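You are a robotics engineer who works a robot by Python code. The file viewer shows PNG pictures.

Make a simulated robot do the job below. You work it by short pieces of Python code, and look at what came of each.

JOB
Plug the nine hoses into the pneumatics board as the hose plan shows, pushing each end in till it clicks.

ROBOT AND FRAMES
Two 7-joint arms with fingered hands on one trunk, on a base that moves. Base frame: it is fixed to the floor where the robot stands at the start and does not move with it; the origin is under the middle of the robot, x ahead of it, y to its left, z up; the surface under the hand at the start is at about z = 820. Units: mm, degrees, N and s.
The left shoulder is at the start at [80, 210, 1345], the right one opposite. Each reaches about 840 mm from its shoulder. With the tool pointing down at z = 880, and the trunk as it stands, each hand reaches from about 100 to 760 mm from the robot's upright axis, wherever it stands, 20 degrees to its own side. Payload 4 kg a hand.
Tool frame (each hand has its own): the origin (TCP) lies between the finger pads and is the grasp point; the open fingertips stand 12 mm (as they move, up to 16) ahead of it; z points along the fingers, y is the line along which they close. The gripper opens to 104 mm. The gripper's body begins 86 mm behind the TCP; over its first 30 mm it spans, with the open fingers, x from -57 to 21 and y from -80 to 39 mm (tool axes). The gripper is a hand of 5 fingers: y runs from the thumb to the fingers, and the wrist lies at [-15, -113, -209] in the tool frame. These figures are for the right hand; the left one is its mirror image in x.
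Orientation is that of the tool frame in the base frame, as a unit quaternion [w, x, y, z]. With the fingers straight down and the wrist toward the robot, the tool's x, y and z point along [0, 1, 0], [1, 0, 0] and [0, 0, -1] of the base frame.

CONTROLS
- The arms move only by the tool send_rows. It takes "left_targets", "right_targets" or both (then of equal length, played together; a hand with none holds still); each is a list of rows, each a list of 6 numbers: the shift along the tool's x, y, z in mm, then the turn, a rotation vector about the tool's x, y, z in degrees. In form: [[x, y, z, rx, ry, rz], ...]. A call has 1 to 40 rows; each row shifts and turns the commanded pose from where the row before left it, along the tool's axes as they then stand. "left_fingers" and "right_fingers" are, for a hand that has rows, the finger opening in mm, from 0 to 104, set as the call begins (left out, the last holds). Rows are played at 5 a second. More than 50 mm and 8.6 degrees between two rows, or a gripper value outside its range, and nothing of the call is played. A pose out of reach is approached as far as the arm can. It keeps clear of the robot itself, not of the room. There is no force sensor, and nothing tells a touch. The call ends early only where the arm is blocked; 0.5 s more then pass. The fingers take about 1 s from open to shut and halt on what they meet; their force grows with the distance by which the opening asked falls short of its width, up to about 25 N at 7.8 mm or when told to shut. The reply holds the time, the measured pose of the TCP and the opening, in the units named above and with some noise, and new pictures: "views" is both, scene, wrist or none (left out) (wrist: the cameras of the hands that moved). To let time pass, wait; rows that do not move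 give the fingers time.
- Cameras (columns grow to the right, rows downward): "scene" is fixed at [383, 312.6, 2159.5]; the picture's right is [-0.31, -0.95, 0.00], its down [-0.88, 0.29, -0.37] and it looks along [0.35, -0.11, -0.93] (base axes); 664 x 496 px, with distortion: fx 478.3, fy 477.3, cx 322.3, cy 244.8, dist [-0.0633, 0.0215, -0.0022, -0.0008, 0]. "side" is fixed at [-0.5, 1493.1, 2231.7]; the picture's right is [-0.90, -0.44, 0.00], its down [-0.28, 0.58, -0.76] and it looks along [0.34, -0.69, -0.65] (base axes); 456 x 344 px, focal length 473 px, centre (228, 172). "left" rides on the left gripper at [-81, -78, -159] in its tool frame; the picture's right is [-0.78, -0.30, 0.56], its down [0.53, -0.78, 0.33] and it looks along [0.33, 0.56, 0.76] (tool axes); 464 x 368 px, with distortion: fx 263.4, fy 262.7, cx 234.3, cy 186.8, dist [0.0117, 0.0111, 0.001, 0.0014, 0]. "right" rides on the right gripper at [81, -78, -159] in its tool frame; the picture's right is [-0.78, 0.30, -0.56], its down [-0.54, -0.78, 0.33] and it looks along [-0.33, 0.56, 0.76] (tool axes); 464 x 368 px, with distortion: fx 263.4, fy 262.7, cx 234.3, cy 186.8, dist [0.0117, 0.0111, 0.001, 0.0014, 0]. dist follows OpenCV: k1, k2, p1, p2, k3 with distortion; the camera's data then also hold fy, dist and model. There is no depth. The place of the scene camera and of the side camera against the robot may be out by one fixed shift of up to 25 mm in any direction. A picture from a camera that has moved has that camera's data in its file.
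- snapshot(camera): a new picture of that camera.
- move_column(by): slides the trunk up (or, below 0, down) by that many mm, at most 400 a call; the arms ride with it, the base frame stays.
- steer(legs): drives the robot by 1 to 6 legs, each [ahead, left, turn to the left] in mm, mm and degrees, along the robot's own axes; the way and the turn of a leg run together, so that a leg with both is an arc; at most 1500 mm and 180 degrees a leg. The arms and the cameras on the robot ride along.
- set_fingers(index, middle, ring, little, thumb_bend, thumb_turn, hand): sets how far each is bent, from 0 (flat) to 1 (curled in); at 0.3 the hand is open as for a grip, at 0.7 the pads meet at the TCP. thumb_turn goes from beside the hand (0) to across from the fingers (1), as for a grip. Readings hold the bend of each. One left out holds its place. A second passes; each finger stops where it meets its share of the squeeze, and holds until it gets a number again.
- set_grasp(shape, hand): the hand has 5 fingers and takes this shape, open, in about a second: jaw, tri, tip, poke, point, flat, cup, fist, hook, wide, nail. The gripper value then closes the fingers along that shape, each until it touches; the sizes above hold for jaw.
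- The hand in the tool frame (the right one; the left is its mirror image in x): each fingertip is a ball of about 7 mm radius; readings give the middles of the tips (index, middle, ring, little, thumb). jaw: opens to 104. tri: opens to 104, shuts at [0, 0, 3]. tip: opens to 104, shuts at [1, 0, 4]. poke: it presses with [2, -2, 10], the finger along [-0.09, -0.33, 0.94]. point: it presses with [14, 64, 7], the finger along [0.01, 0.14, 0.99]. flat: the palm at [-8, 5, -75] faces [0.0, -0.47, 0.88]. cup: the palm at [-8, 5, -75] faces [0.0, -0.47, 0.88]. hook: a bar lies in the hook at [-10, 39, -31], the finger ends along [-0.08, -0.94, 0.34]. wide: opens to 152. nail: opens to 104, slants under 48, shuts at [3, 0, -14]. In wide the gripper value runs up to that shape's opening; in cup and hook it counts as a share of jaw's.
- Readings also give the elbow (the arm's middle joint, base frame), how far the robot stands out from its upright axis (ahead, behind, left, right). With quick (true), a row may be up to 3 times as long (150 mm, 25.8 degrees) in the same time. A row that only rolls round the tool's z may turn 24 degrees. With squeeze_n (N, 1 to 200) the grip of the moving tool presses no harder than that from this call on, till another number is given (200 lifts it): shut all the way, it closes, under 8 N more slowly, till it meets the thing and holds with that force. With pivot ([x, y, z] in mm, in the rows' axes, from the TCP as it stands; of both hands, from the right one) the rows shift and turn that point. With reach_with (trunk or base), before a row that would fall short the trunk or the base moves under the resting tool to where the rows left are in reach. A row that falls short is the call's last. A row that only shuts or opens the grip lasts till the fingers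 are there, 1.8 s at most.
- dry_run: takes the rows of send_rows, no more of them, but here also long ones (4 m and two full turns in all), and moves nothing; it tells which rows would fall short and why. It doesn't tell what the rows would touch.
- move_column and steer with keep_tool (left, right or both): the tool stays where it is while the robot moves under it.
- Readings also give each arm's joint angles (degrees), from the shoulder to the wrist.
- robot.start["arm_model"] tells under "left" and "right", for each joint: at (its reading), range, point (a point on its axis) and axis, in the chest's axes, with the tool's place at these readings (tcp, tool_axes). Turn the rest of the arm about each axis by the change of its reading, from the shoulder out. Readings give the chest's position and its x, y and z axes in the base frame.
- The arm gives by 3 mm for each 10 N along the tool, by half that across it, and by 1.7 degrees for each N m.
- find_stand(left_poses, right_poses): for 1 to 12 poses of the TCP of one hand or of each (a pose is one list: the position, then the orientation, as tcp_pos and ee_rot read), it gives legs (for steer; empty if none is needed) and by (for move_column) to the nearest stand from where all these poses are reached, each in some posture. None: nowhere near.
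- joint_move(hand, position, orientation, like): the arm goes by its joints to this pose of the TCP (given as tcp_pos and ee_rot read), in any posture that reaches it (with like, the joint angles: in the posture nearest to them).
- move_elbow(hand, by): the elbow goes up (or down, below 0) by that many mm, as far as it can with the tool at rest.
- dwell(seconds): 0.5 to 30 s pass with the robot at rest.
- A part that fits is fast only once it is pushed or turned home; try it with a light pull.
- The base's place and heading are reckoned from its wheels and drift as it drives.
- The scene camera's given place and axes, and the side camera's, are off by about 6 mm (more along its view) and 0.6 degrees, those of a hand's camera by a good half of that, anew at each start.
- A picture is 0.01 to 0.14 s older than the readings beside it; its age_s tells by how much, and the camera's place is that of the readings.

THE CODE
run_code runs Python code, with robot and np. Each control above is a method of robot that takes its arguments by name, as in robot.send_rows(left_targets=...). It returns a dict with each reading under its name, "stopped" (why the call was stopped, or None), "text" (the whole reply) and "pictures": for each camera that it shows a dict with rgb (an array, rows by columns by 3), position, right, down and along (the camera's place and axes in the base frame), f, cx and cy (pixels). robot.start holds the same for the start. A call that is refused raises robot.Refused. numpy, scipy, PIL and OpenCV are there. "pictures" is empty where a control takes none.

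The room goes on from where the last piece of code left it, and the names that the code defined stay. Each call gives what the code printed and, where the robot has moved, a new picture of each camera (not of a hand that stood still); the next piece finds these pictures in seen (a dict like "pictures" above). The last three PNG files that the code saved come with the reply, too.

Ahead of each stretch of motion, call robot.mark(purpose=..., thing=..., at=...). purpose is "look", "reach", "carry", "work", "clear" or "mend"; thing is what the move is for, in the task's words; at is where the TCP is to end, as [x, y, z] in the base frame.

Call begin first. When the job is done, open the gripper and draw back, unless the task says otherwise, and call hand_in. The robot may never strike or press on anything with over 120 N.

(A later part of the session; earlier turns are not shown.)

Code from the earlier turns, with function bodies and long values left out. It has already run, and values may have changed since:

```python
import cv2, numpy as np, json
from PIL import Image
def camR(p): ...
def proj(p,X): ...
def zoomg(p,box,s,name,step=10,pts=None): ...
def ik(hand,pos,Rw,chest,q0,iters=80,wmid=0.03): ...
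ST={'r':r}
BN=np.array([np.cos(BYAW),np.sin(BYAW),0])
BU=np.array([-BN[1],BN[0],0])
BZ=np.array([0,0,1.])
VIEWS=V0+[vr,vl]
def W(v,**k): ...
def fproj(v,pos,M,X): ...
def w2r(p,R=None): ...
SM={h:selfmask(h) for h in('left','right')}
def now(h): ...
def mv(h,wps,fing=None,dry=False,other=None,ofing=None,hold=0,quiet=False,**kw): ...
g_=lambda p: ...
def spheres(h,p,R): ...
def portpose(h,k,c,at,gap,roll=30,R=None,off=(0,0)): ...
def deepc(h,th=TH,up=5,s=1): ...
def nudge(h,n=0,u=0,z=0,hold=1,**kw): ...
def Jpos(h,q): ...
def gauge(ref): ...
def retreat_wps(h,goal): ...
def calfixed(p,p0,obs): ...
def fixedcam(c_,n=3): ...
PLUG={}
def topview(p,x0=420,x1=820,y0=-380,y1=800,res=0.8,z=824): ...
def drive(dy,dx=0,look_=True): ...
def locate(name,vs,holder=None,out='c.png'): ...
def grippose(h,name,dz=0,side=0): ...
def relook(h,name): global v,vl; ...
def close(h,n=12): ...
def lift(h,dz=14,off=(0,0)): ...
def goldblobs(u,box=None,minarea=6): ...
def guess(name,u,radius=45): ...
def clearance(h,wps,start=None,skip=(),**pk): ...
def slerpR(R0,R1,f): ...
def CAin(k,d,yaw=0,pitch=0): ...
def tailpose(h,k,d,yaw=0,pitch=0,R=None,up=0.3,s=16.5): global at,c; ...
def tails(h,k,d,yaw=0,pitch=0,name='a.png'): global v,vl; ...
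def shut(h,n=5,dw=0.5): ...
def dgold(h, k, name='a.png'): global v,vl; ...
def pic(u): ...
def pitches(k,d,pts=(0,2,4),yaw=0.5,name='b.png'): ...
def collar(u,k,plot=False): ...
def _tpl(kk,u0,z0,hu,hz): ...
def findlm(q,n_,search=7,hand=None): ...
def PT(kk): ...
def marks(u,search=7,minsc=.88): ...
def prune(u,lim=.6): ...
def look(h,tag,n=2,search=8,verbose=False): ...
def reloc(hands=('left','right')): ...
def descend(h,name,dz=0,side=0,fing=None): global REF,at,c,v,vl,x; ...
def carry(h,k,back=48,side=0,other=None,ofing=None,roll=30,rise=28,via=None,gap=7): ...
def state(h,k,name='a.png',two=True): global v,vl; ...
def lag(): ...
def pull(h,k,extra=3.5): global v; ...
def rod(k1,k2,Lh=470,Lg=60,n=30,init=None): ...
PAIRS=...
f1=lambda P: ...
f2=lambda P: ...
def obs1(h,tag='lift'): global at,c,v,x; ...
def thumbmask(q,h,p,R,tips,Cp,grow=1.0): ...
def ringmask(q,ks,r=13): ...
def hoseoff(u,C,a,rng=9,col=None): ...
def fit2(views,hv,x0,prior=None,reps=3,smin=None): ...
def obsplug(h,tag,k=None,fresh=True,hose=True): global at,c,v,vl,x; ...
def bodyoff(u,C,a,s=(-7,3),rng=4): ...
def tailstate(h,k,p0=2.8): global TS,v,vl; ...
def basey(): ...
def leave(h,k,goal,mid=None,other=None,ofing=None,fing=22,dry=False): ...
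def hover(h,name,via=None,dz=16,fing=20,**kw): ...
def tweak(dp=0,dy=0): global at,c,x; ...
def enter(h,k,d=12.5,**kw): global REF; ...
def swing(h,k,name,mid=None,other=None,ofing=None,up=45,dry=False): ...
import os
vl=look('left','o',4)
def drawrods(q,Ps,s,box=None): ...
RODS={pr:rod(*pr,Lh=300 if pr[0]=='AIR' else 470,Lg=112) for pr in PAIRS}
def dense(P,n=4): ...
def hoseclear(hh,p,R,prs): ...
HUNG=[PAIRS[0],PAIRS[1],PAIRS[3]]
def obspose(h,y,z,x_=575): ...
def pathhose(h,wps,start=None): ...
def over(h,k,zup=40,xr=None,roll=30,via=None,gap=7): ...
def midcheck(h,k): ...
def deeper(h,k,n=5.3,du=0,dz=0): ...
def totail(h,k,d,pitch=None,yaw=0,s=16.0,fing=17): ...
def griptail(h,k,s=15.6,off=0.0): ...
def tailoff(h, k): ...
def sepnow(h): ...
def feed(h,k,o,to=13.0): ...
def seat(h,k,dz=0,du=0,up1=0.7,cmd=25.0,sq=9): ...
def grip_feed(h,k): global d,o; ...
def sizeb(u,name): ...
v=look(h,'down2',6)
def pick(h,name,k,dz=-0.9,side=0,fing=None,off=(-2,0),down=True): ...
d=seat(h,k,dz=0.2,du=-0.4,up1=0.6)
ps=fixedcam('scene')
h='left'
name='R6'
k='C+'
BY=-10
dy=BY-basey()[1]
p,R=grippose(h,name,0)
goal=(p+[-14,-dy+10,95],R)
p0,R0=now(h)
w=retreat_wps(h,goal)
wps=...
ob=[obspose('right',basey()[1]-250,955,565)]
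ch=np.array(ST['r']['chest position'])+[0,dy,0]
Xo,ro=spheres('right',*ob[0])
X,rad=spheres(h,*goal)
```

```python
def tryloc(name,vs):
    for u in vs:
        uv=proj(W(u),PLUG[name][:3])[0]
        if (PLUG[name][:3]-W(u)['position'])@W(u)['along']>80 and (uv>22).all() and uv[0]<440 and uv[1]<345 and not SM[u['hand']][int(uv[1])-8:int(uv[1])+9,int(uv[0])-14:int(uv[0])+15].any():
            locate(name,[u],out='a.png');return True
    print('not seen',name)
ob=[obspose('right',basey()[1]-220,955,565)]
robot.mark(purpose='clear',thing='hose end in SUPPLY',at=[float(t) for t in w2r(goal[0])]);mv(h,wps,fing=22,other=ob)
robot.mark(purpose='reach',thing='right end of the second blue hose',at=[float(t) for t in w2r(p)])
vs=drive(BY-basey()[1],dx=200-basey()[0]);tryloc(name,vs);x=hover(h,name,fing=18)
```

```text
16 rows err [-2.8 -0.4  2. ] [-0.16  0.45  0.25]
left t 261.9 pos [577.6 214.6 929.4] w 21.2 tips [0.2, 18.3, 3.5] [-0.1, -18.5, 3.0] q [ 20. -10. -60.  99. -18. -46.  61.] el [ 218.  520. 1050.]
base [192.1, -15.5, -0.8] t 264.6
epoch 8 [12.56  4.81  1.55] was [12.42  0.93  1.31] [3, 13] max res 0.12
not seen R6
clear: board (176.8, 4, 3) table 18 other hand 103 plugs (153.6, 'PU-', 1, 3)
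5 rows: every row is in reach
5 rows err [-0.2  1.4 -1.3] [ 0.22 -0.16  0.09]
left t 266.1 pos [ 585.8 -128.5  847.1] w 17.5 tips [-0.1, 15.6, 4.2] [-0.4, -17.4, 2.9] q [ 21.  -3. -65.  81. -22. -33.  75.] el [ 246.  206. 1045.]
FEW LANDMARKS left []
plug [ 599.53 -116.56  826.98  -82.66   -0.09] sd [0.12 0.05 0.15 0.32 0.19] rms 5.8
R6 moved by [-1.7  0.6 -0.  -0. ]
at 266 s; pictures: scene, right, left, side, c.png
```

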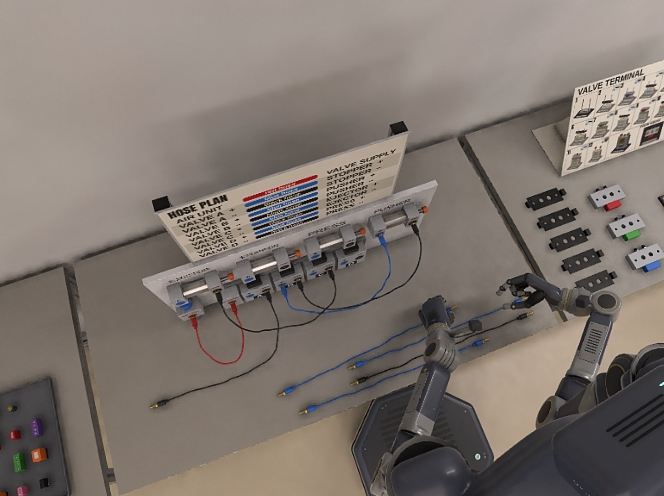

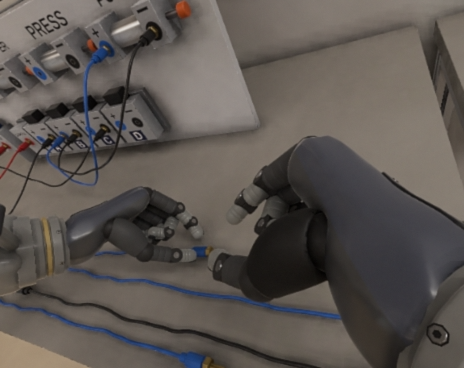

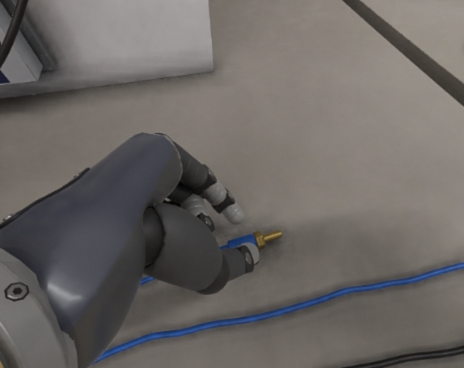

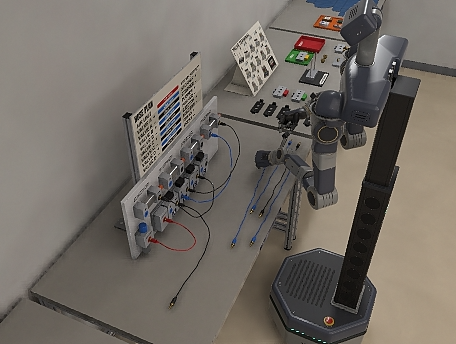

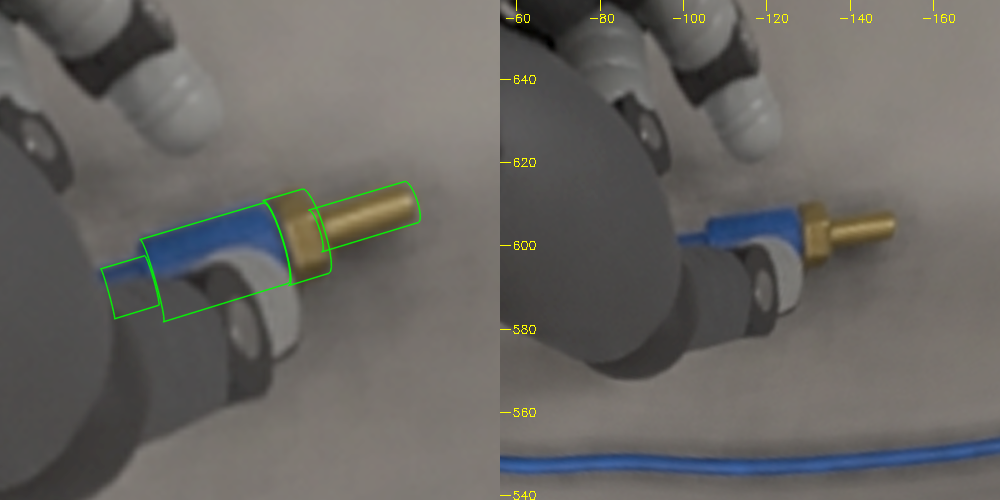

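```python
ok=pick(h,name,k,off=(-1,2))
if ok:
    wps=over(h,k,zup=32,xr=605,via=[((600,20,915),.35),((612,170,942),.7)]);ob=[obspose('right',-45,955,565)];d_=mv(h,wps,dry=True,other=ob)
```

```text
3 rows err [ 0.5  0.9 -0.3] [-0.39  0.08  0.21]
left t 267.1 pos [ 584.8 -128.4  831.2] w 18.8 tips [-0.1, 15.6, 4.2] [-1.2, -17.2, 3.0] q [ 21.  -2. -65.  77. -24. -30.  78.] el [ 252.  205. 1045.]
tilt x1e4: 7  side -4 [192.4, -15.3, 1344.7]
FEW LANDMARKS left []
tcp [ 1.1 -0.5  1.8] z 833.3
plug [ 601.33 -116.9   826.97  -83.04   -0.12] sd [0.09 0.04 0.15 0.2  0.19] rms 7.3
in hand [1.5 0.1 6.7] theta 35.5 yaw -0.5 below tips 3.8 ahead 0.0 side 0.9 sep 32.8
height 832.3
left t 268.4 pos [ 584.  -129.3  832.1] w 11.5 tips [-0.2, 12.2, 2.5] [-2.8, -12.1, 3.1] q [ 20.  -2. -66.  77. -24. -30.  79.] el [ 252.  205. 1045.]
[0.66, 0.96, 0.98, 0.99, 0.67, 1.0]
3 rows err [ 0.   1.1 -3.1] [ 0.29 -0.06  0.02]
left t 269.6 pos [ 583.1 -126.2  843. ] w 10.4 tips [-0.7, 13.4, 4.2] [-1.4, -11.4, 3.2] q [ 21.  -4. -63.  81. -22. -32.  73.] el [ 241.  202. 1046.]
FEW LANDMARKS left []
plug [ 599.29 -113.45  840.62  -83.76   -0.21] sd [0.18 0.07 0.28 0.35 0.35] rms 5.7
in hand [1.7 0.4 4.5] theta 35.4 yaw -1.1 below tips 2.2 ahead -1.8 side -0.6 sep 24.8
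left hose clearance along path [80, 75, 66, 65, 60, 54, 48, 46, 54, 62, 61, 50, 36, 22, 7, -1]
clear: board (30.6, 15, 4) table 20 other hand 124 plugs (15.2, 'B-', 15, 1)
16 rows: every row is in reach
at 270 s; pictures: scene, left, side, c.png
```

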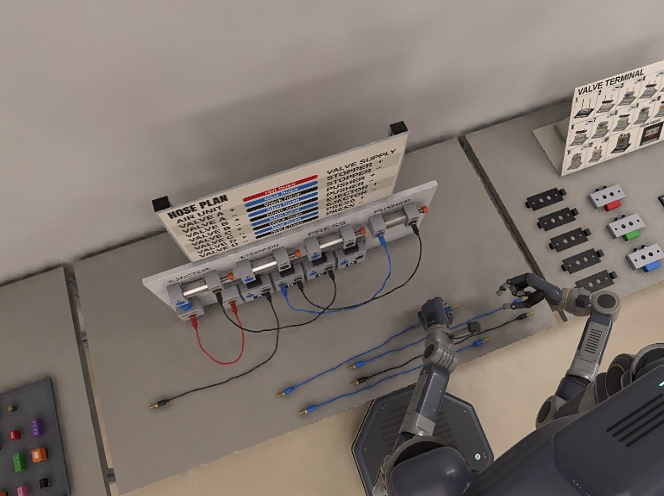

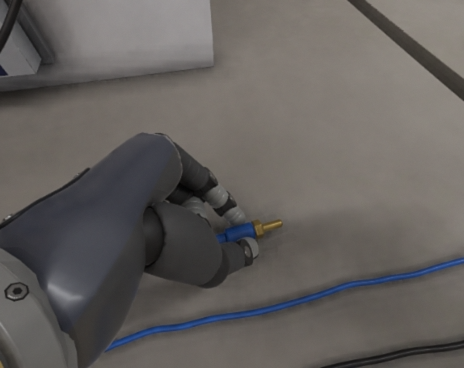

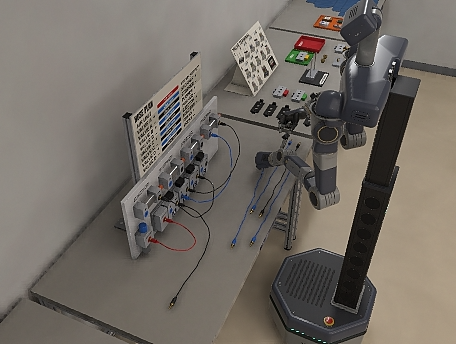

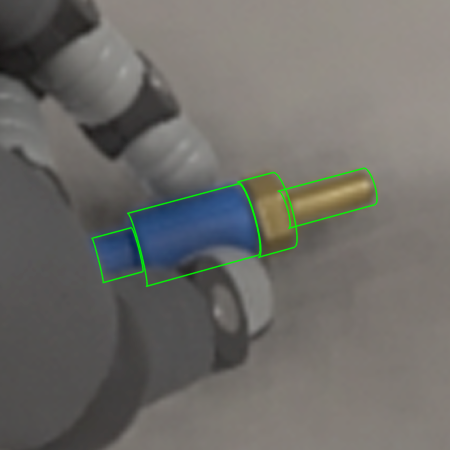

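```python
mv(h,wps,vmm=30,other=ob);obsplug(h,'pre',k);print(np.round(v['dv'],1),len(v['obs']),np.round(vl['dv'],1),len(vl['obs']))
```

```text
19 rows err [ 0.3  1.3 -2.2] [0.34 0.27 0.  ]
left t 274.6 pos [756.  204.4 908. ] w 9.3 tips [-0.7, 13.4, 4.2] [-2.2, -13.0, 3.6] q [ 31.  18. -42.  83.  -7. -73. 125.] el [ 338.  245. 1056.]
body only: yaw 3.6 pitch -0.3 | hose line: score 0.46 offset 0.7 slope 0.08
in hand [ 1.1 -0.3  4.1] theta 33.9 yaw 2.0 below tips 1.6 ahead -2.0 side -0.5 sep 26.4 sd [0.  0.1 0.2 0.2 0.6]
C+ tip: depth -5.0 left 1.6 up -0.5 | yaw 3.6 pitch -0.3
[ 3.4 -0.7  1.6  0.1 -0.  -0.1] 9 [ 0.4 -0.5 -0.6 -0.   0.1 -0.1] 13
at 275 s; pictures: scene, right, left, side, c.png
```

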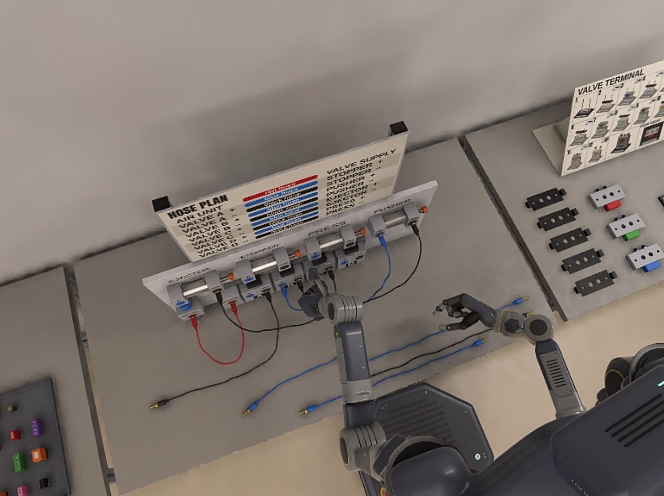

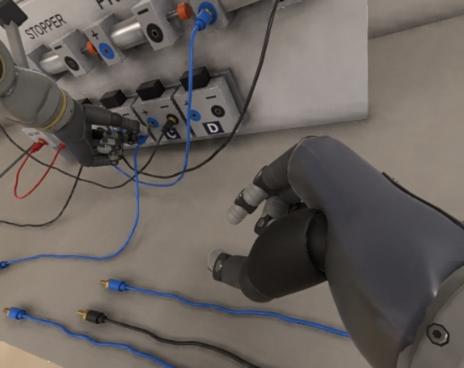

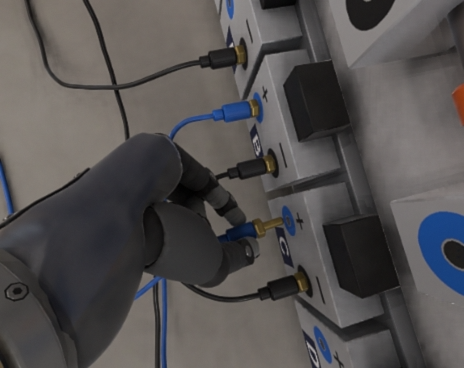

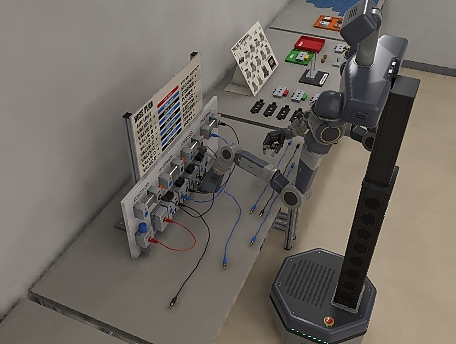

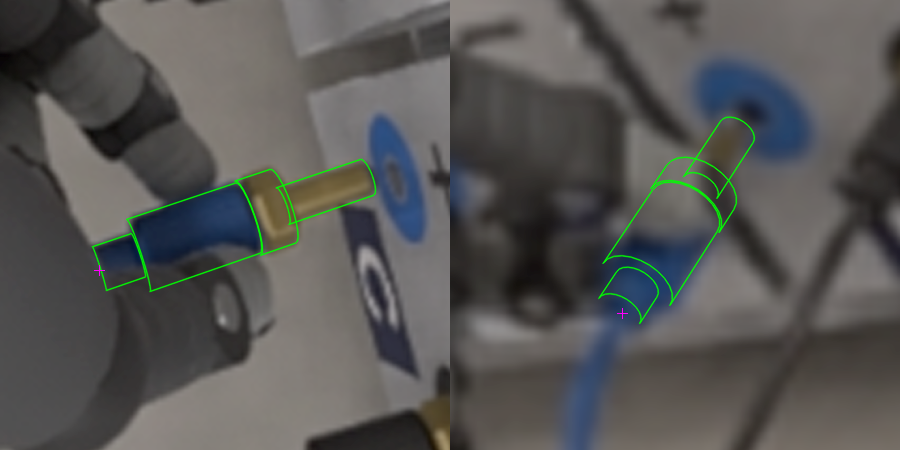

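```python
tweak(0.5);d=enter(h,k,8.6);os.replace('a.png','b.png')
if d>4.8: d=totail(h,k,d,pitch=3.5)
```

```text
6 rows err [-4.4  0.1  0.2] [-0.07  0.29 -0.07]
C+ depth 5.2 | tips behind centre -2.3 left 1.8 up 0.4 sep 24.2 tilt x1e4: 6  side -1 [194.3, -14.3, 1343.6]
  hose line score 0.43 -> tail up -2.0 (pitch 2.5) slope -0.02
C+ depth 4.6 yaw 1.2 pitch 2.5 (scores 0.65 0.43) | tips behind 17.0 left -0.1 up 1.6 -> off pinch plane 1.3 sep 31.9 | vs axis left -1.1 up -0.4 tilt x1e4: 3  side 1 [194.8, -14.6, 1343.6]
at 279 s; pictures: scene, left, side, b.png, a.png
```

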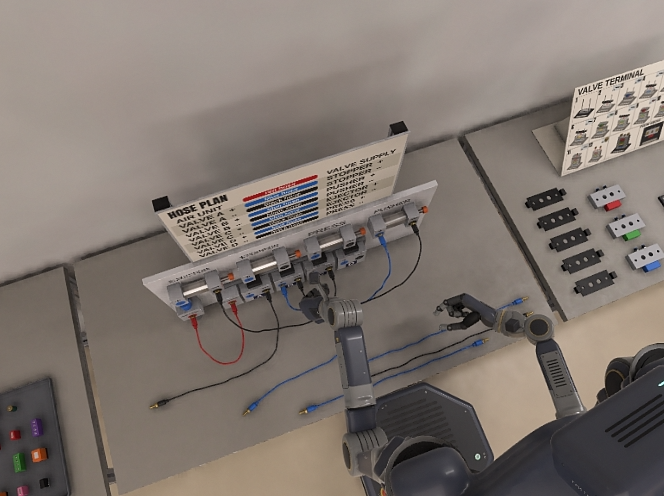

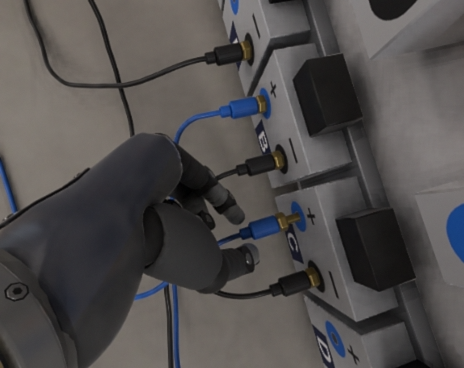

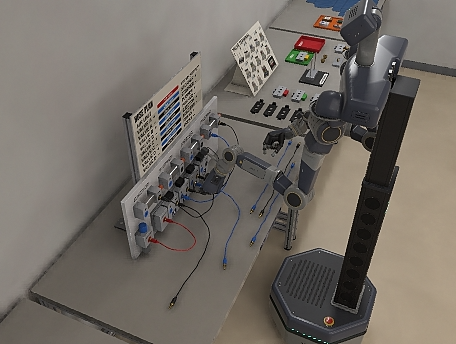

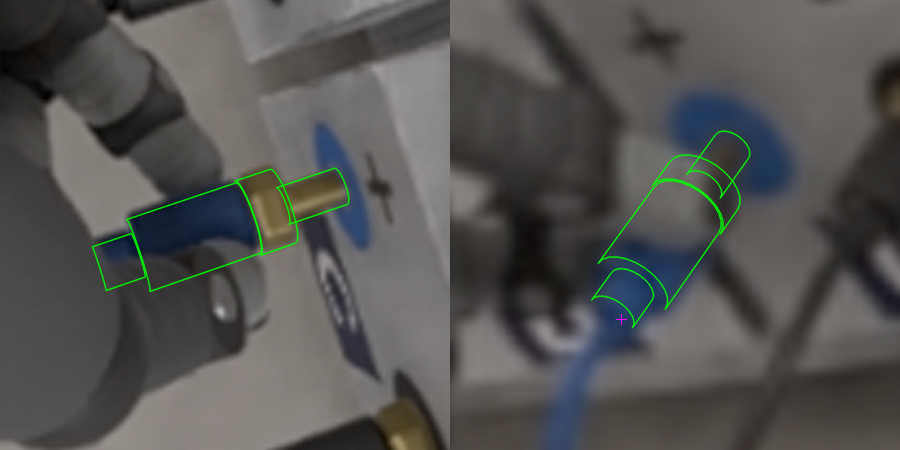

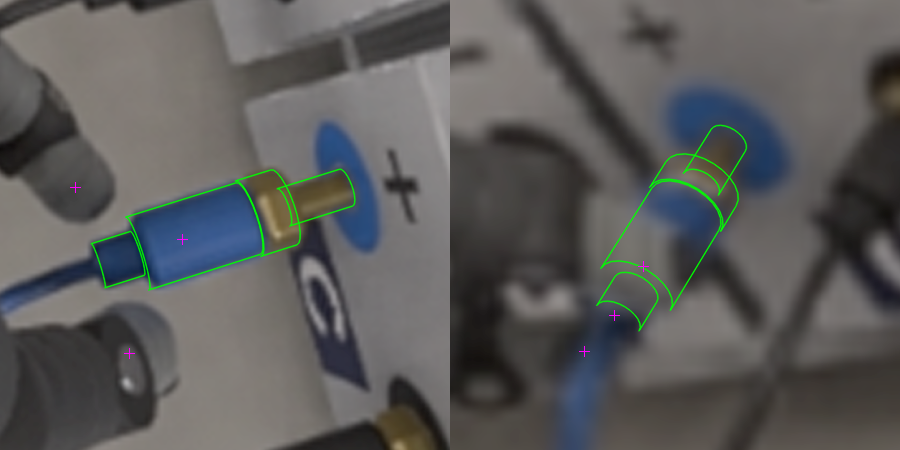

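```python
TS['l']=TS['l']+BZ*0.5;TS['yp'][1]+=0.6;ok=grip_feed(h,k)
```

```text
fix [ 1.5 -0.1 -1.9]
1 rows err [-1.3  2.1 -0.4] [-0.18  0.15  0.14]
C+ depth 4.5 | tips behind centre 14.1 left -1.8 up -3.0 sep 17.5 tilt x1e4: 4  side -1 [194.5, -14.3, 1343.6]
  hose line score 0.44 -> tail up -2.9 (pitch 3.6) slope 0.24
  tail off axis: left -1.7 up -1.3 (scores 0.64 0.42)
use [-1.3 -2.4]
3 rows err [-4.4  0.7 -0.9] [-0.1   0.27  0.02]
C+ depth 8.3 | tips behind centre 14.1 left 2.1 up -2.4 sep 17.2 tilt x1e4: 14  side 1 [192.9, -14.2, 1342.9]
  hose line score 0.37 -> tail up -0.2 (pitch 0.3) slope 0.08
  tail off axis: left 2.1 up -1.2 (scores 0.64 0.39)
at 281 s; pictures: scene, left, side, a.png
```

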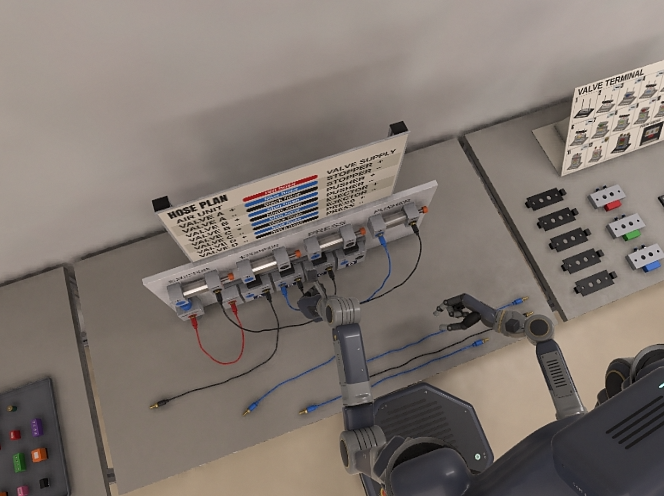

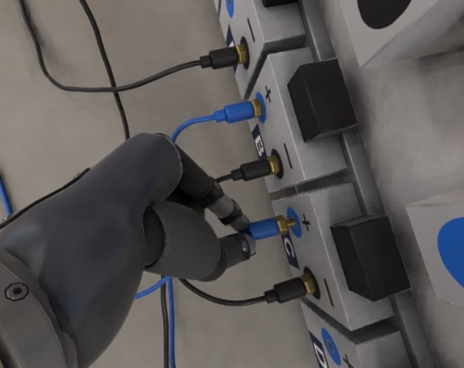

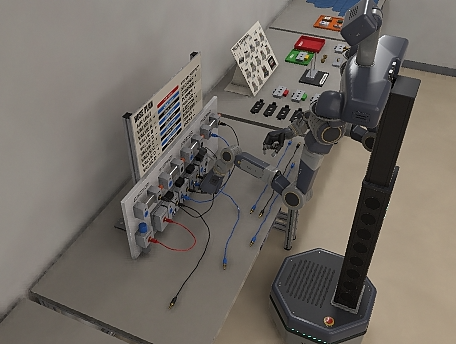

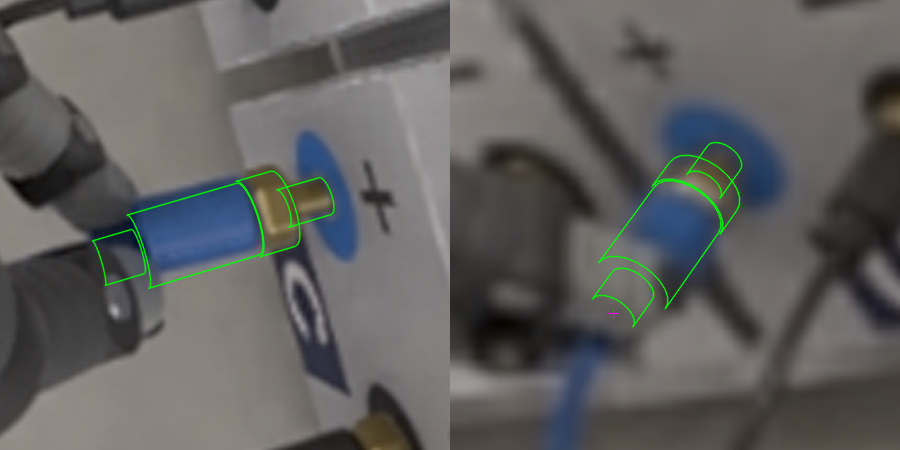

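```python
nudge(h,n=0.8,u=-2.2,z=1.6,hold=0,quiet=True);d=state(h,k);o=tailoff(h,k)
```

```text
1 rows err [-2.5  1.1 -1.1] [0.08 0.34 0.1 ]
C+ depth 8.7 | tips behind centre 14.3 left 1.2 up -1.4 sep 17.2 tilt x1e4: 13  side -3 [192.9, -13.7, 1342.8]
  hose line score 0.37 -> tail up -0.4 (pitch 0.5) slope 0.04
  tail off axis: left 1.2 up -1.0 (scores 0.63 0.37)
at 281 s; pictures: scene, side, a.png
```

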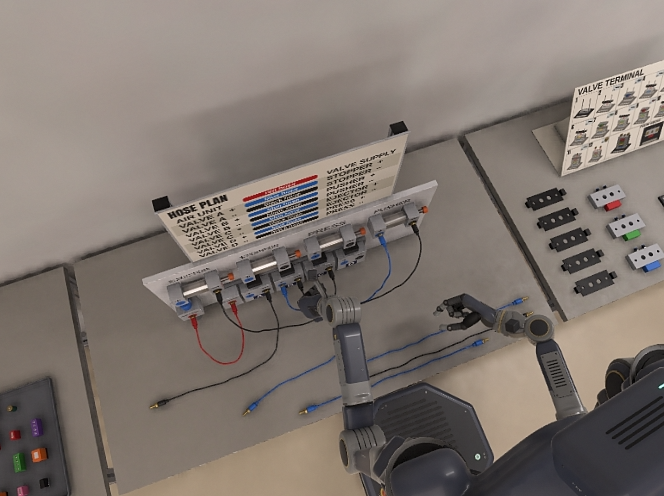

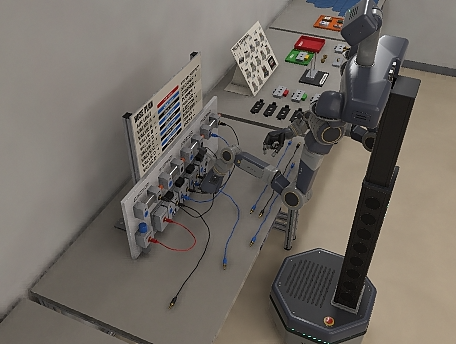

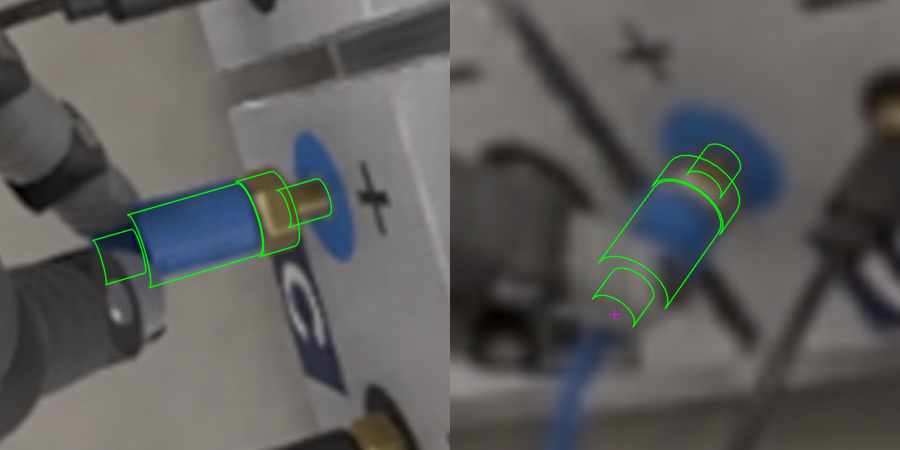

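```python
d=seat(h,k,dz=1.2,du=-1.3,up1=0.6)
if d>14.4: pull(h,k,3)
ps=fixedcam('scene');Image.fromarray(topview(ps,420,860,-380,820,0.9)).save('b.png')
```

```text
push 12.1 lateral [ 0.1 -1.3  1.2]
C+ depth 15.5 | tips behind centre 15.1 left 0.3 up -0.6 sep 19.0 tilt x1e4: 29  side -5 [191.4, -12.8, 1343.6]
  hose line score 0.42 -> tail up 1.2 (pitch -1.9) slope 0.24
3 rows err [9.7 0.4 1. ] [-0.01 -0.73 -0.33]
after pull C+ 15.5 8 tilt x1e4: -6  side -4 [195.6, -13.7, 1344.0]
at 284 s; pictures: scene, left, side, a.png, b.png
```

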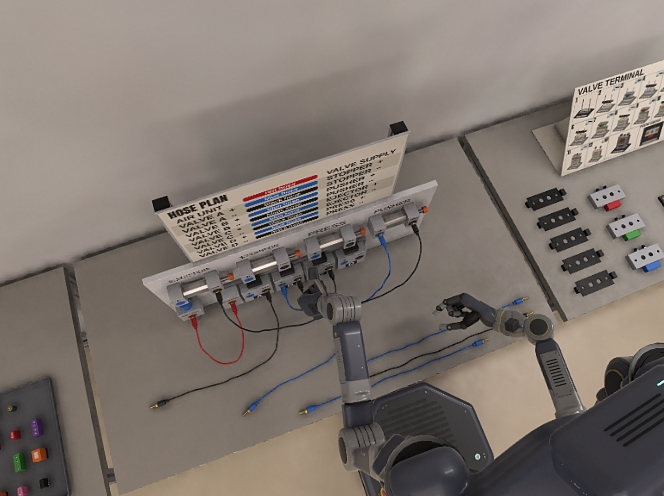

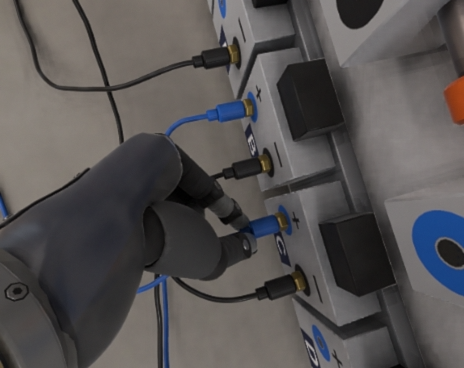

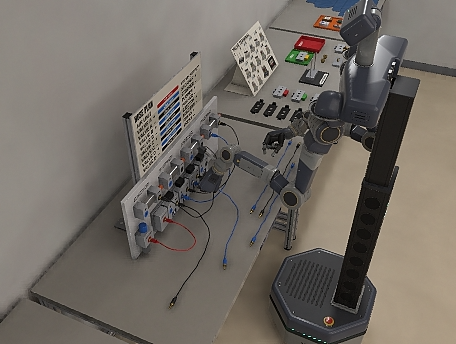

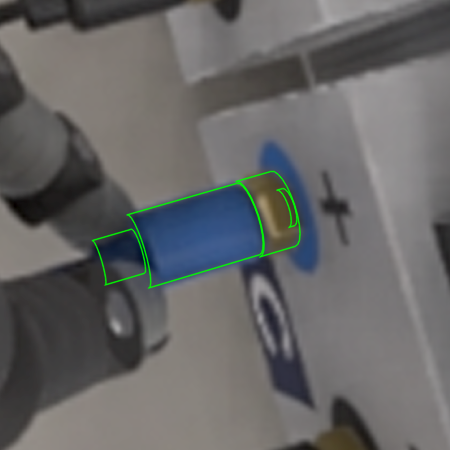

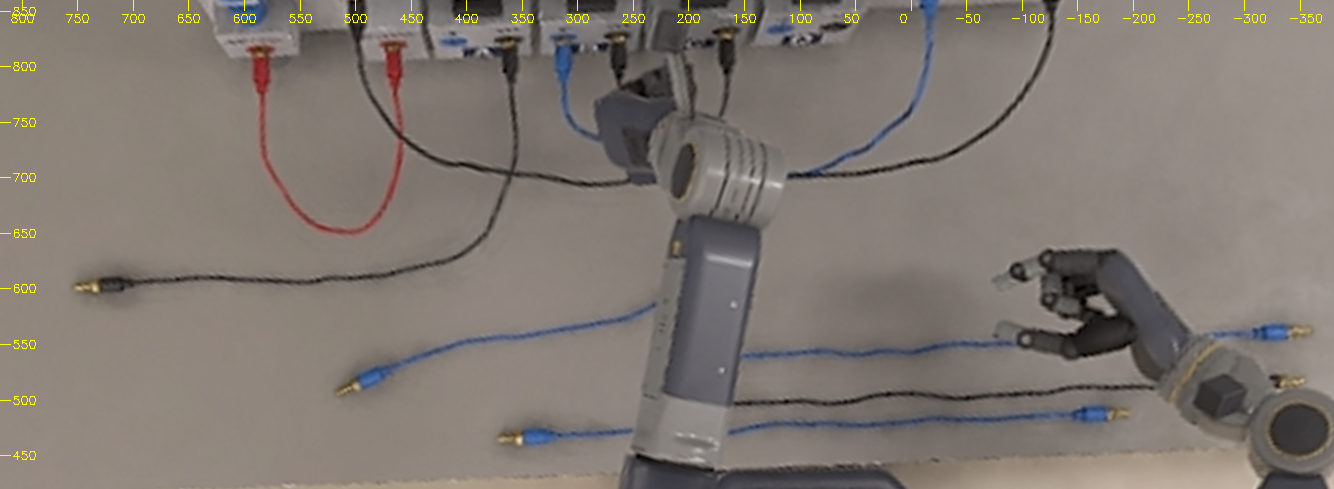

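```python
vr=look('right','o',4);pd=fixedcam('side')
def qq(q): return dict(q,dist=q.get('dist',np.zeros(5)),fy=q.get('fy',q['f']))
def feat(q,col):
    I=q['rgb'].astype(np.float32)
    if col=='blue': F=np.clip((I[...,2]-I[...,0])/(I[...,2]+I[...,0]+10)+.05,0,.4)
    else: L=I.mean(2);F=np.clip((cv2.medianBlur(L,5)-L)/60,0,.4)
    return cv2.GaussianBlur(F,(0,0),.7)
vq=[u for u in VIEWS if u['hand']=='left' and 185<u['t']<187][0]
def trace(qs,col,ys,P):
    Fs=[feat(q,col) for q in qs];out=[]
    for y_ in ys:
        p_=P[np.abs(P[2:-2,1]-y_).argmin()+2];gx,gz=np.meshgrid(p_[0]+np.arange(-45,46,1.5),p_[2]+np.arange(-55,45,1.5));X=np.stack([gx,gx*0+y_,gz],-1);S=1
        for q,F in zip(qs,Fs):
            uv=fproj(qq(q),q['position'],camR(q),X).astype(np.float32);S=S*(cv2.remap(F,uv[...,0],uv[...,1],cv2.INTER_LINEAR)+.01)
        out.append(X.reshape(-1,3)[S.argmax()])
    return np.array(out)
H1=trace([W(vr),ps,W(vq)],'blue',[50,60,70,84,100,115,130],dense(RODS[PAIRS[0]]));print(np.round(H1))
print([np.round(dense(RODS[PAIRS[0]])[np.abs(dense(RODS[PAIRS[0]])[:,1]-y_).argmin()]).tolist() for y_ in(50,70,84,100,130)])
Image.fromarray(np.hstack([drawrods(W(vr),[(H1,(0,255,0))],2)[:500,100:700],drawrods(W(vq),[(H1,(0,255,0))],2)[:500,328:]])).save('a.png')
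```

```text
[[709.  50. 939.]
 [700.  60. 952.]
 [697.  70. 933.]
 [693.  84. 911.]
 [687. 100. 892.]
 [689. 115. 878.]
 [685. 130. 873.]]
[[711.0, 50.0, 994.0], [683.0, 71.0, 953.0], [673.0, 85.0, 933.0], [666.0, 100.0, 917.0], [658.0, 129.0, 893.0]]
at 284 s; pictures: a.png
```

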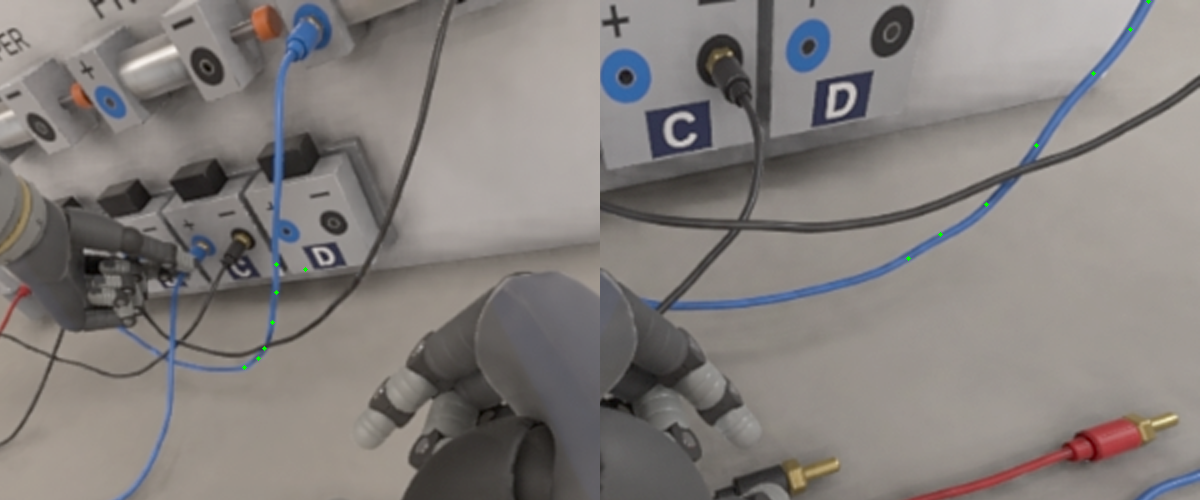

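```python
RODS[PAIRS[0]]=dense(np.array([(774,38,1035),(745,39,1028),(722,43,1005),(708,51,975),(700,60,952),(697,70,933),(693,84,911),(688,100,892),(687,115,879),(685,130,872),(685,180,862),(700,250,872),(725,300,895),(762,313,906)],float),2)
for kk in('D+','D-'):
    for hh in('right','left'):
        c_,a_=deepc(hh,up=-2,s=0)
        print(kk,hh,{roll:[hoseclear(hh,*portpose(hh,kk,c_,a_,gap,roll),[PAIRS[0],PAIRS[1],PAIRS[3]])[0][0] for gap in(25,7,-6)] for roll in(0,15,30,45)})
hh='right';c_,a_=deepc(hh,up=-2,s=0)
for kk in('D+','D-'):
    X,rad=spheres(hh,*portpose(hh,kk,c_,a_,7,30));D=np.linalg.norm(X[:,None]-dense(RODS[PAIRS[0]])[None],axis=2)-rad[:,None]-2
    print(kk,[(i,np.round(X[i]).tolist(),rad[i],round(D[i].min())) for i in np.argsort(D.min(1))[:5]])
```

```text
D+ right {0: [12, 16, 21], 15: [6, 7, 8], 30: [-5, -7, -5], 45: [-4, -18, -12]}
D+ left {0: [26, 11, 0], 15: [22, 18, 14], 30: [16, 11, 7], 45: [10, 6, 2]}
D- right {0: [-13, -14, -17], 15: [-5, -7, -9], 30: [-9, -23, -16], 45: [-16, -10, -8]}
D- left {0: [-5, -1, -5], 15: [-4, 3, 5], 30: [-2, 5, 17], 45: [-2, 6, 17]}
D+ [(np.int64(9), [692.0, 83.0, 939.0], np.float64(20.0), -7), (np.int64(12), [707.0, 102.0, 908.0], np.float64(9.0), 9), (np.int64(3), [728.0, 65.0, 957.0], np.float64(14.0), 11), (np.int64(7), [709.0, 92.0, 986.0], np.float64(24.0), 16), (np.int64(8), [680.0, 101.0, 968.0], np.float64(24.0), 22)]
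D- [(np.int64(7), [711.0, 46.0, 986.0], np.float64(24.0), -23), (np.int64(8), [682.0, 55.0, 968.0], np.float64(24.0), -3), (np.int64(14), [708.0, 73.0, 918.0], np.float64(9.0), 3), (np.int64(9), [694.0, 37.0, 939.0], np.float64(20.0), 5), (np.int64(12), [708.0, 56.0, 908.0], np.float64(9.0), 17)]
at 284 s; pictures: none, as the robot has not moved
```

```python
goal=obspose('left',basey()[1]+155,960,570);mid=(650,200,1000);wps=retreat_wps('left',goal);wps.insert(2,(np.array(mid,float),slerpR(wps[1][1],goal[1],.45)));pathhose('left',wps)
if leave('left','C+',goal,mid=mid):
    h='right';name='L7';k='D+';COL='blue'
    robot.mark(purpose='reach',thing='left end of the third blue hose',at=[float(t) for t in PLUG[name][:3]])
    vs=drive(240-basey()[1],dx=200-basey()[0]);tryloc(name,vs);USE2=False;x=hover(h,name,fing=17)
```

```text
left hose clearance along path [11, 24, 41, 59, 76, 89, 99, 105, 109, 112, 114, 114, 112, 108, 103, 101]
clear: board (30.5, 0, 4) table 79 other hand 169 plugs (14.3, 'B-', 0, 1)
16 rows: every row is in reach
16 rows err [-4.8  0.6  2.1] [-0.06 -0.16 -0.4 ]
left t 287.1 pos [556.7 130.3 962.1] w 23.5 tips [0.2, 18.0, 4.1] [0.4, -19.5, 2.7] q [ 50. -13. -10. 100.  63. -88. -23.] el [ 215.  129. 1058.]
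base [187.8, 238.5, -1.1] t 289.4
epoch 9 [7.25 0.94 1.62] was [5.69 4.6  1.55] [20, 20] max res 0.20
plug [537.67 177.59 826.96  91.53  -0.02] sd [0.09 0.2  0.15 0.35 0.2 ] rms 8.9
L7 moved by [ 2.  -1.  -0.   2.5]
clear: board (210.9, 0, 3) table 18 other hand 170 plugs (180.0, 'C-', 0, 11)
6 rows: every row is in reach
6 rows err [-2.6 -3.1 -0.4] [-0.    0.08  0.11]
right t 291.2 pos [526.4 161.3 847.8] w 18.7 tips [0.6, 14.7, 3.6] [0.4, -15.8, 3.5] q [ 13. -25.  -8.  98.  45. -44. -22.] el [ 123.   60. 1081.]
plug [538.45 177.87 827.    92.54  -0.06] sd [0.09 0.06 0.15 0.26 0.19] rms 6.4
L7 moved by [0.8 0.3 0.  1. ]
at 291 s; pictures: scene, right, left, side, a.png, c.png
```

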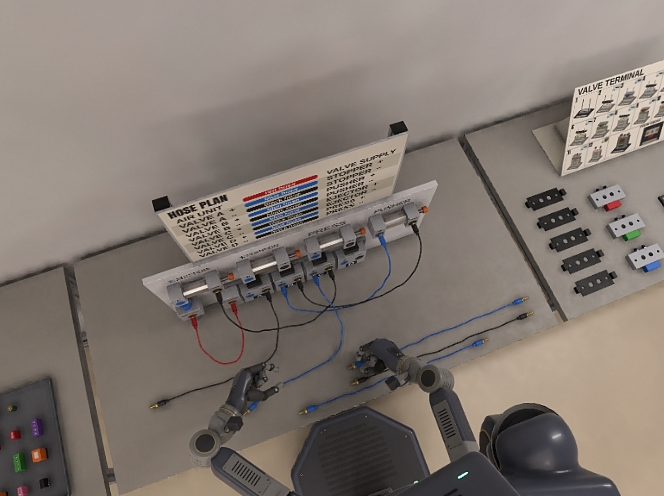

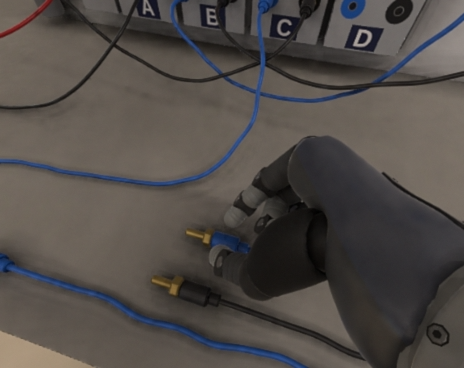

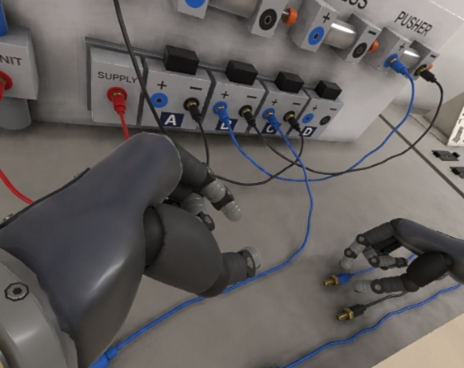

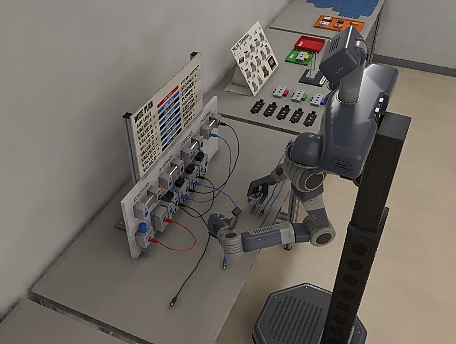

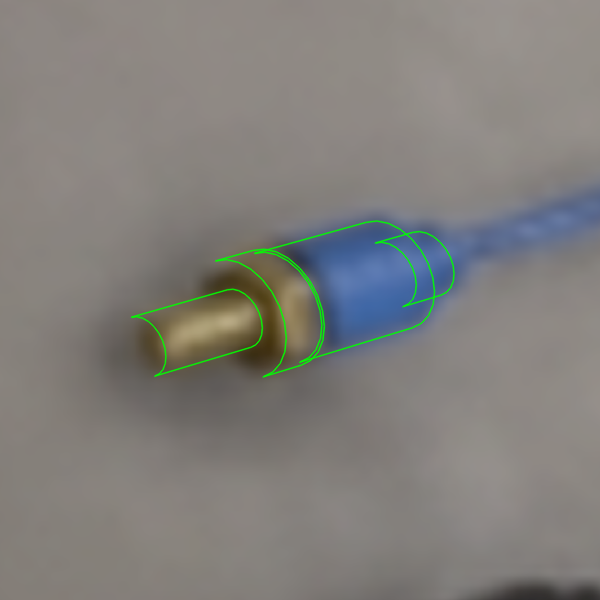

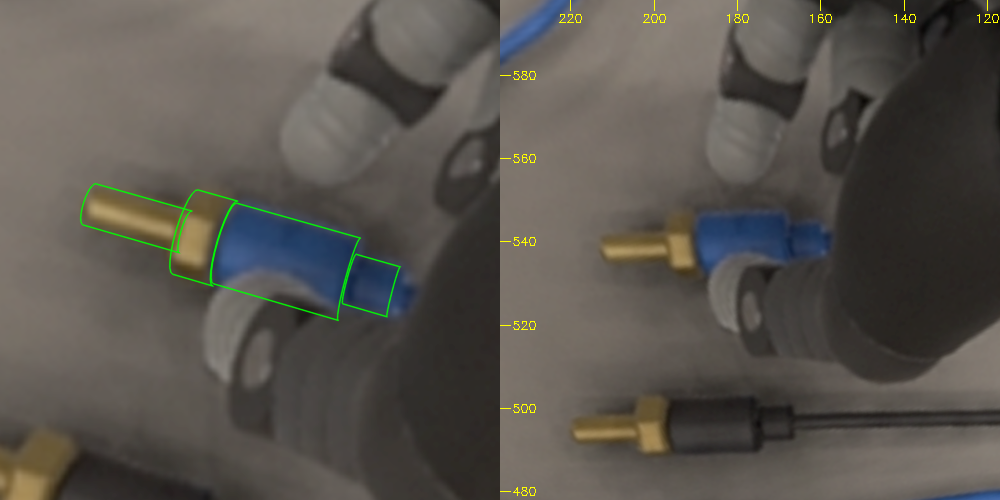

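```python
ok=pick(h,name,k,dz=-0.4,off=(2,0))
if ok:
    wps=over(h,k,zup=34,xr=560,roll=17,via=[((575,160,925),.5)]);d_=mv(h,wps,dry=True)
```

```text
3 rows err [ 1.2  0.9 -1.1] [ 0.05 -0.01 -0.33]
right t 292.2 pos [531.2 165.5 830.7] w 18.7 tips [0.6, 14.7, 3.6] [0.4, -15.8, 3.5] q [ 13. -24.  -8.  94.  47. -42. -24.] el [ 131.   58. 1077.]
tilt x1e4: 0  side 1 [188.7, 240.1, 1344.7]
FEW LANDMARKS right ['lD']
tcp [0.9 1.3 0.8] z 832.6
plug [538.67 178.11 827.04  92.93  -0.08] sd [0.08 0.05 0.15 0.19 0.19] rms 7.3
in hand [-1.8 -1.3  5.5] theta 35.1 yaw -0.8 below tips 3.0 ahead -0.8 side -0.7 sep 30.5
height 831.7
right t 293.3 pos [531.1 165.4 830.9] w 10.5 tips [0.8, 12.1, 3.8] [0.1, -12.3, 2.5] q [ 13. -24.  -8.  94.  47. -42. -24.] el [ 131.   58. 1077.]
[0.66, 0.96, 0.98, 0.99, 0.66, 1.0]
3 rows err [-1.8 -0.2  1.9] [0.1  0.11 0.46]
right t 294.4 pos [531.3 165.2 846.8] w 10.0 tips [1.2, 11.5, 3.8] [0.1, -12.3, 2.5] q [ 13. -24.  -8.  97.  45. -44. -21.] el [ 128.   60. 1077.]
plug [540.06 176.05 841.37  94.    -0.28] sd [0.16 0.08 0.28 0.31 0.35] rms 7.3
in hand [-1.5 -1.1  4.4] theta 35.4 yaw -1.6 below tips 2.2 ahead -1.0 side -0.7 sep 23.8
right hose clearance along path [91, 101, 105, 105, 104, 100, 92, 83, 72, 59, 46, 39, 29, 13, 9, 6]
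clear: board (30.6, 15, 4) table 21 other hand 192 plugs (20.6, 'C-', 15, 4)
16 rows: every row is in reach
at 294 s; pictures: scene, right, side, c.png
```

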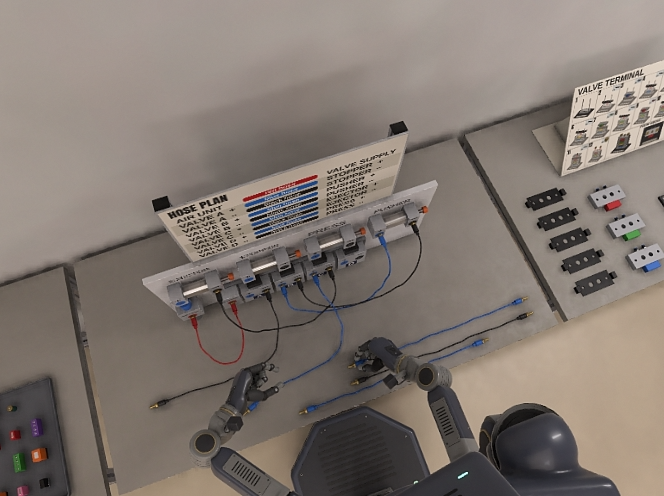

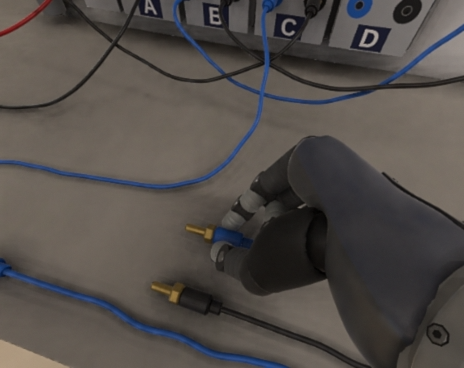

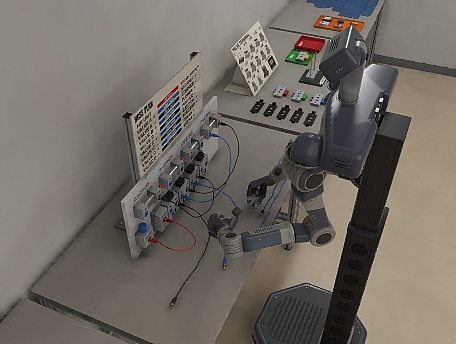

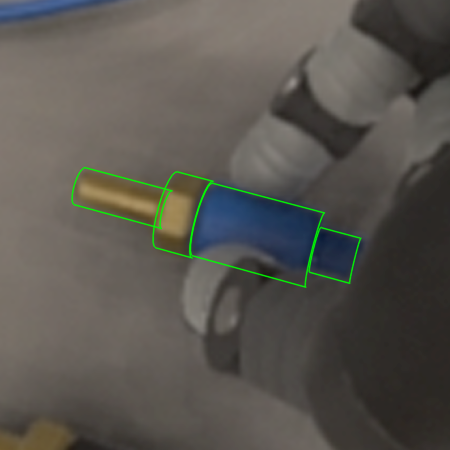

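```python
mv(h,wps,vmm=28);obsplug(h,'pre',k);print(np.round(v['dv'],1),len(v['obs']),np.round(vl['dv'],1),len(vl['obs']))
```

```text
17 rows err [ 0.8  0.1 -1. ] [-0.07 -0.27  0.01]
right t 300.3 pos [755.8 110.  908.9] w 0.0 tips [1.2, 4.7, 3.9] [-0.3, -6.2, 2.5] q [ -1.  24. -32.  73. -23. -82. 140.] el [ 366.   18. 1063.]
body only: yaw 59.2 pitch -65.2 | hose line: score 0.01 offset 1.1 slope -0.22
in hand [17.2 -6.9  2. ] theta 111.9 yaw -3.9 below tips -15.1 ahead -6.9 side -6.2 sep 10.9 sd [ 5.8  7.3  4.7 41.8 12.6]
D+ tip: depth -17.6 left 14.0 up -16.7 | yaw 55.1 pitch -65.6
[ 0.2  0.3  0.3 -0.   0.1 -0.1] 8 [ 0.2  0.4 -0.3 -0.   0.  -0. ] 18
at 300 s; pictures: scene, right, side, c.png
```

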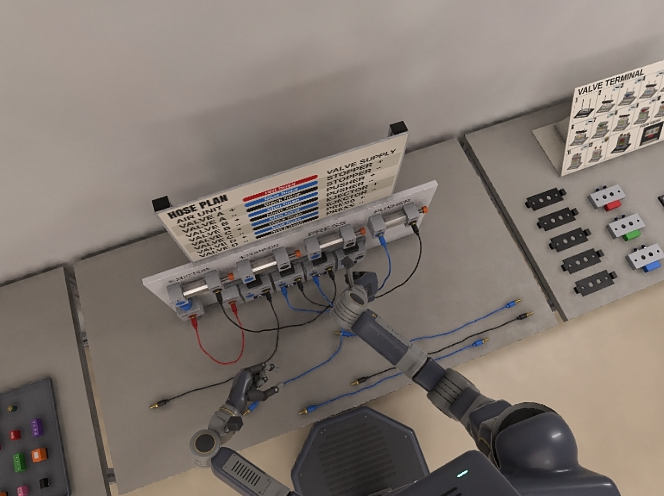

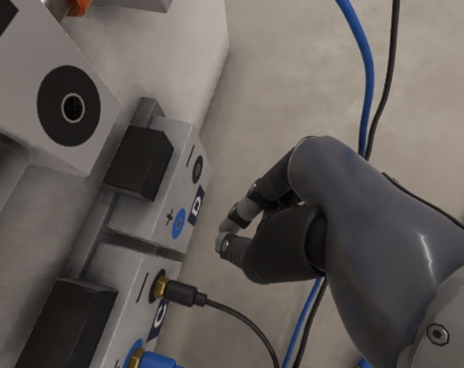

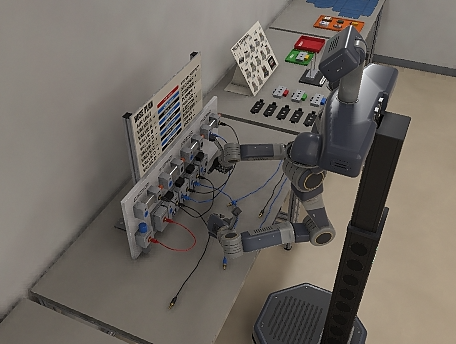

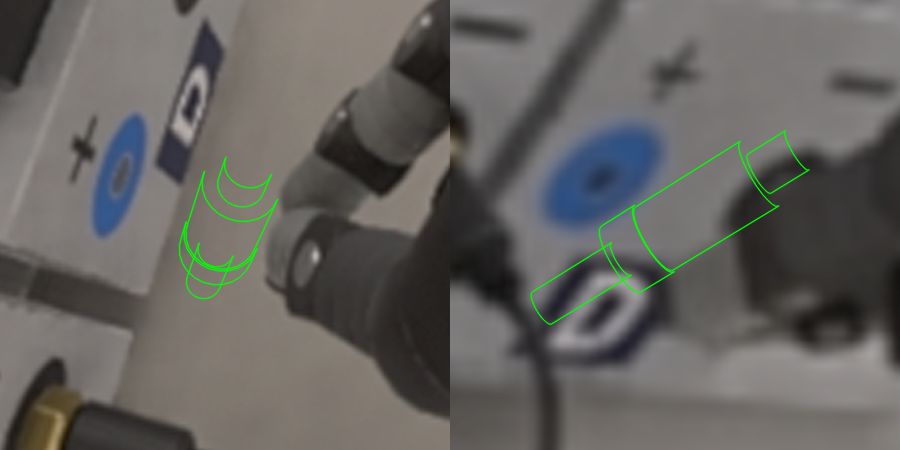

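```python
vl=look('left','o',5);ps=fixedcam('scene')
Image.fromarray(topview(W(vl),500,760,-60,320,0.4)).save('a.png');Image.fromarray(topview(ps,420,860,-380,560,0.8)).save('b.png');zoomg(g_(vl),(230,90,464,330),3.5,'c.png',step=0)
```

```text
at 300 s; pictures: a.png, b.png, c.png
```

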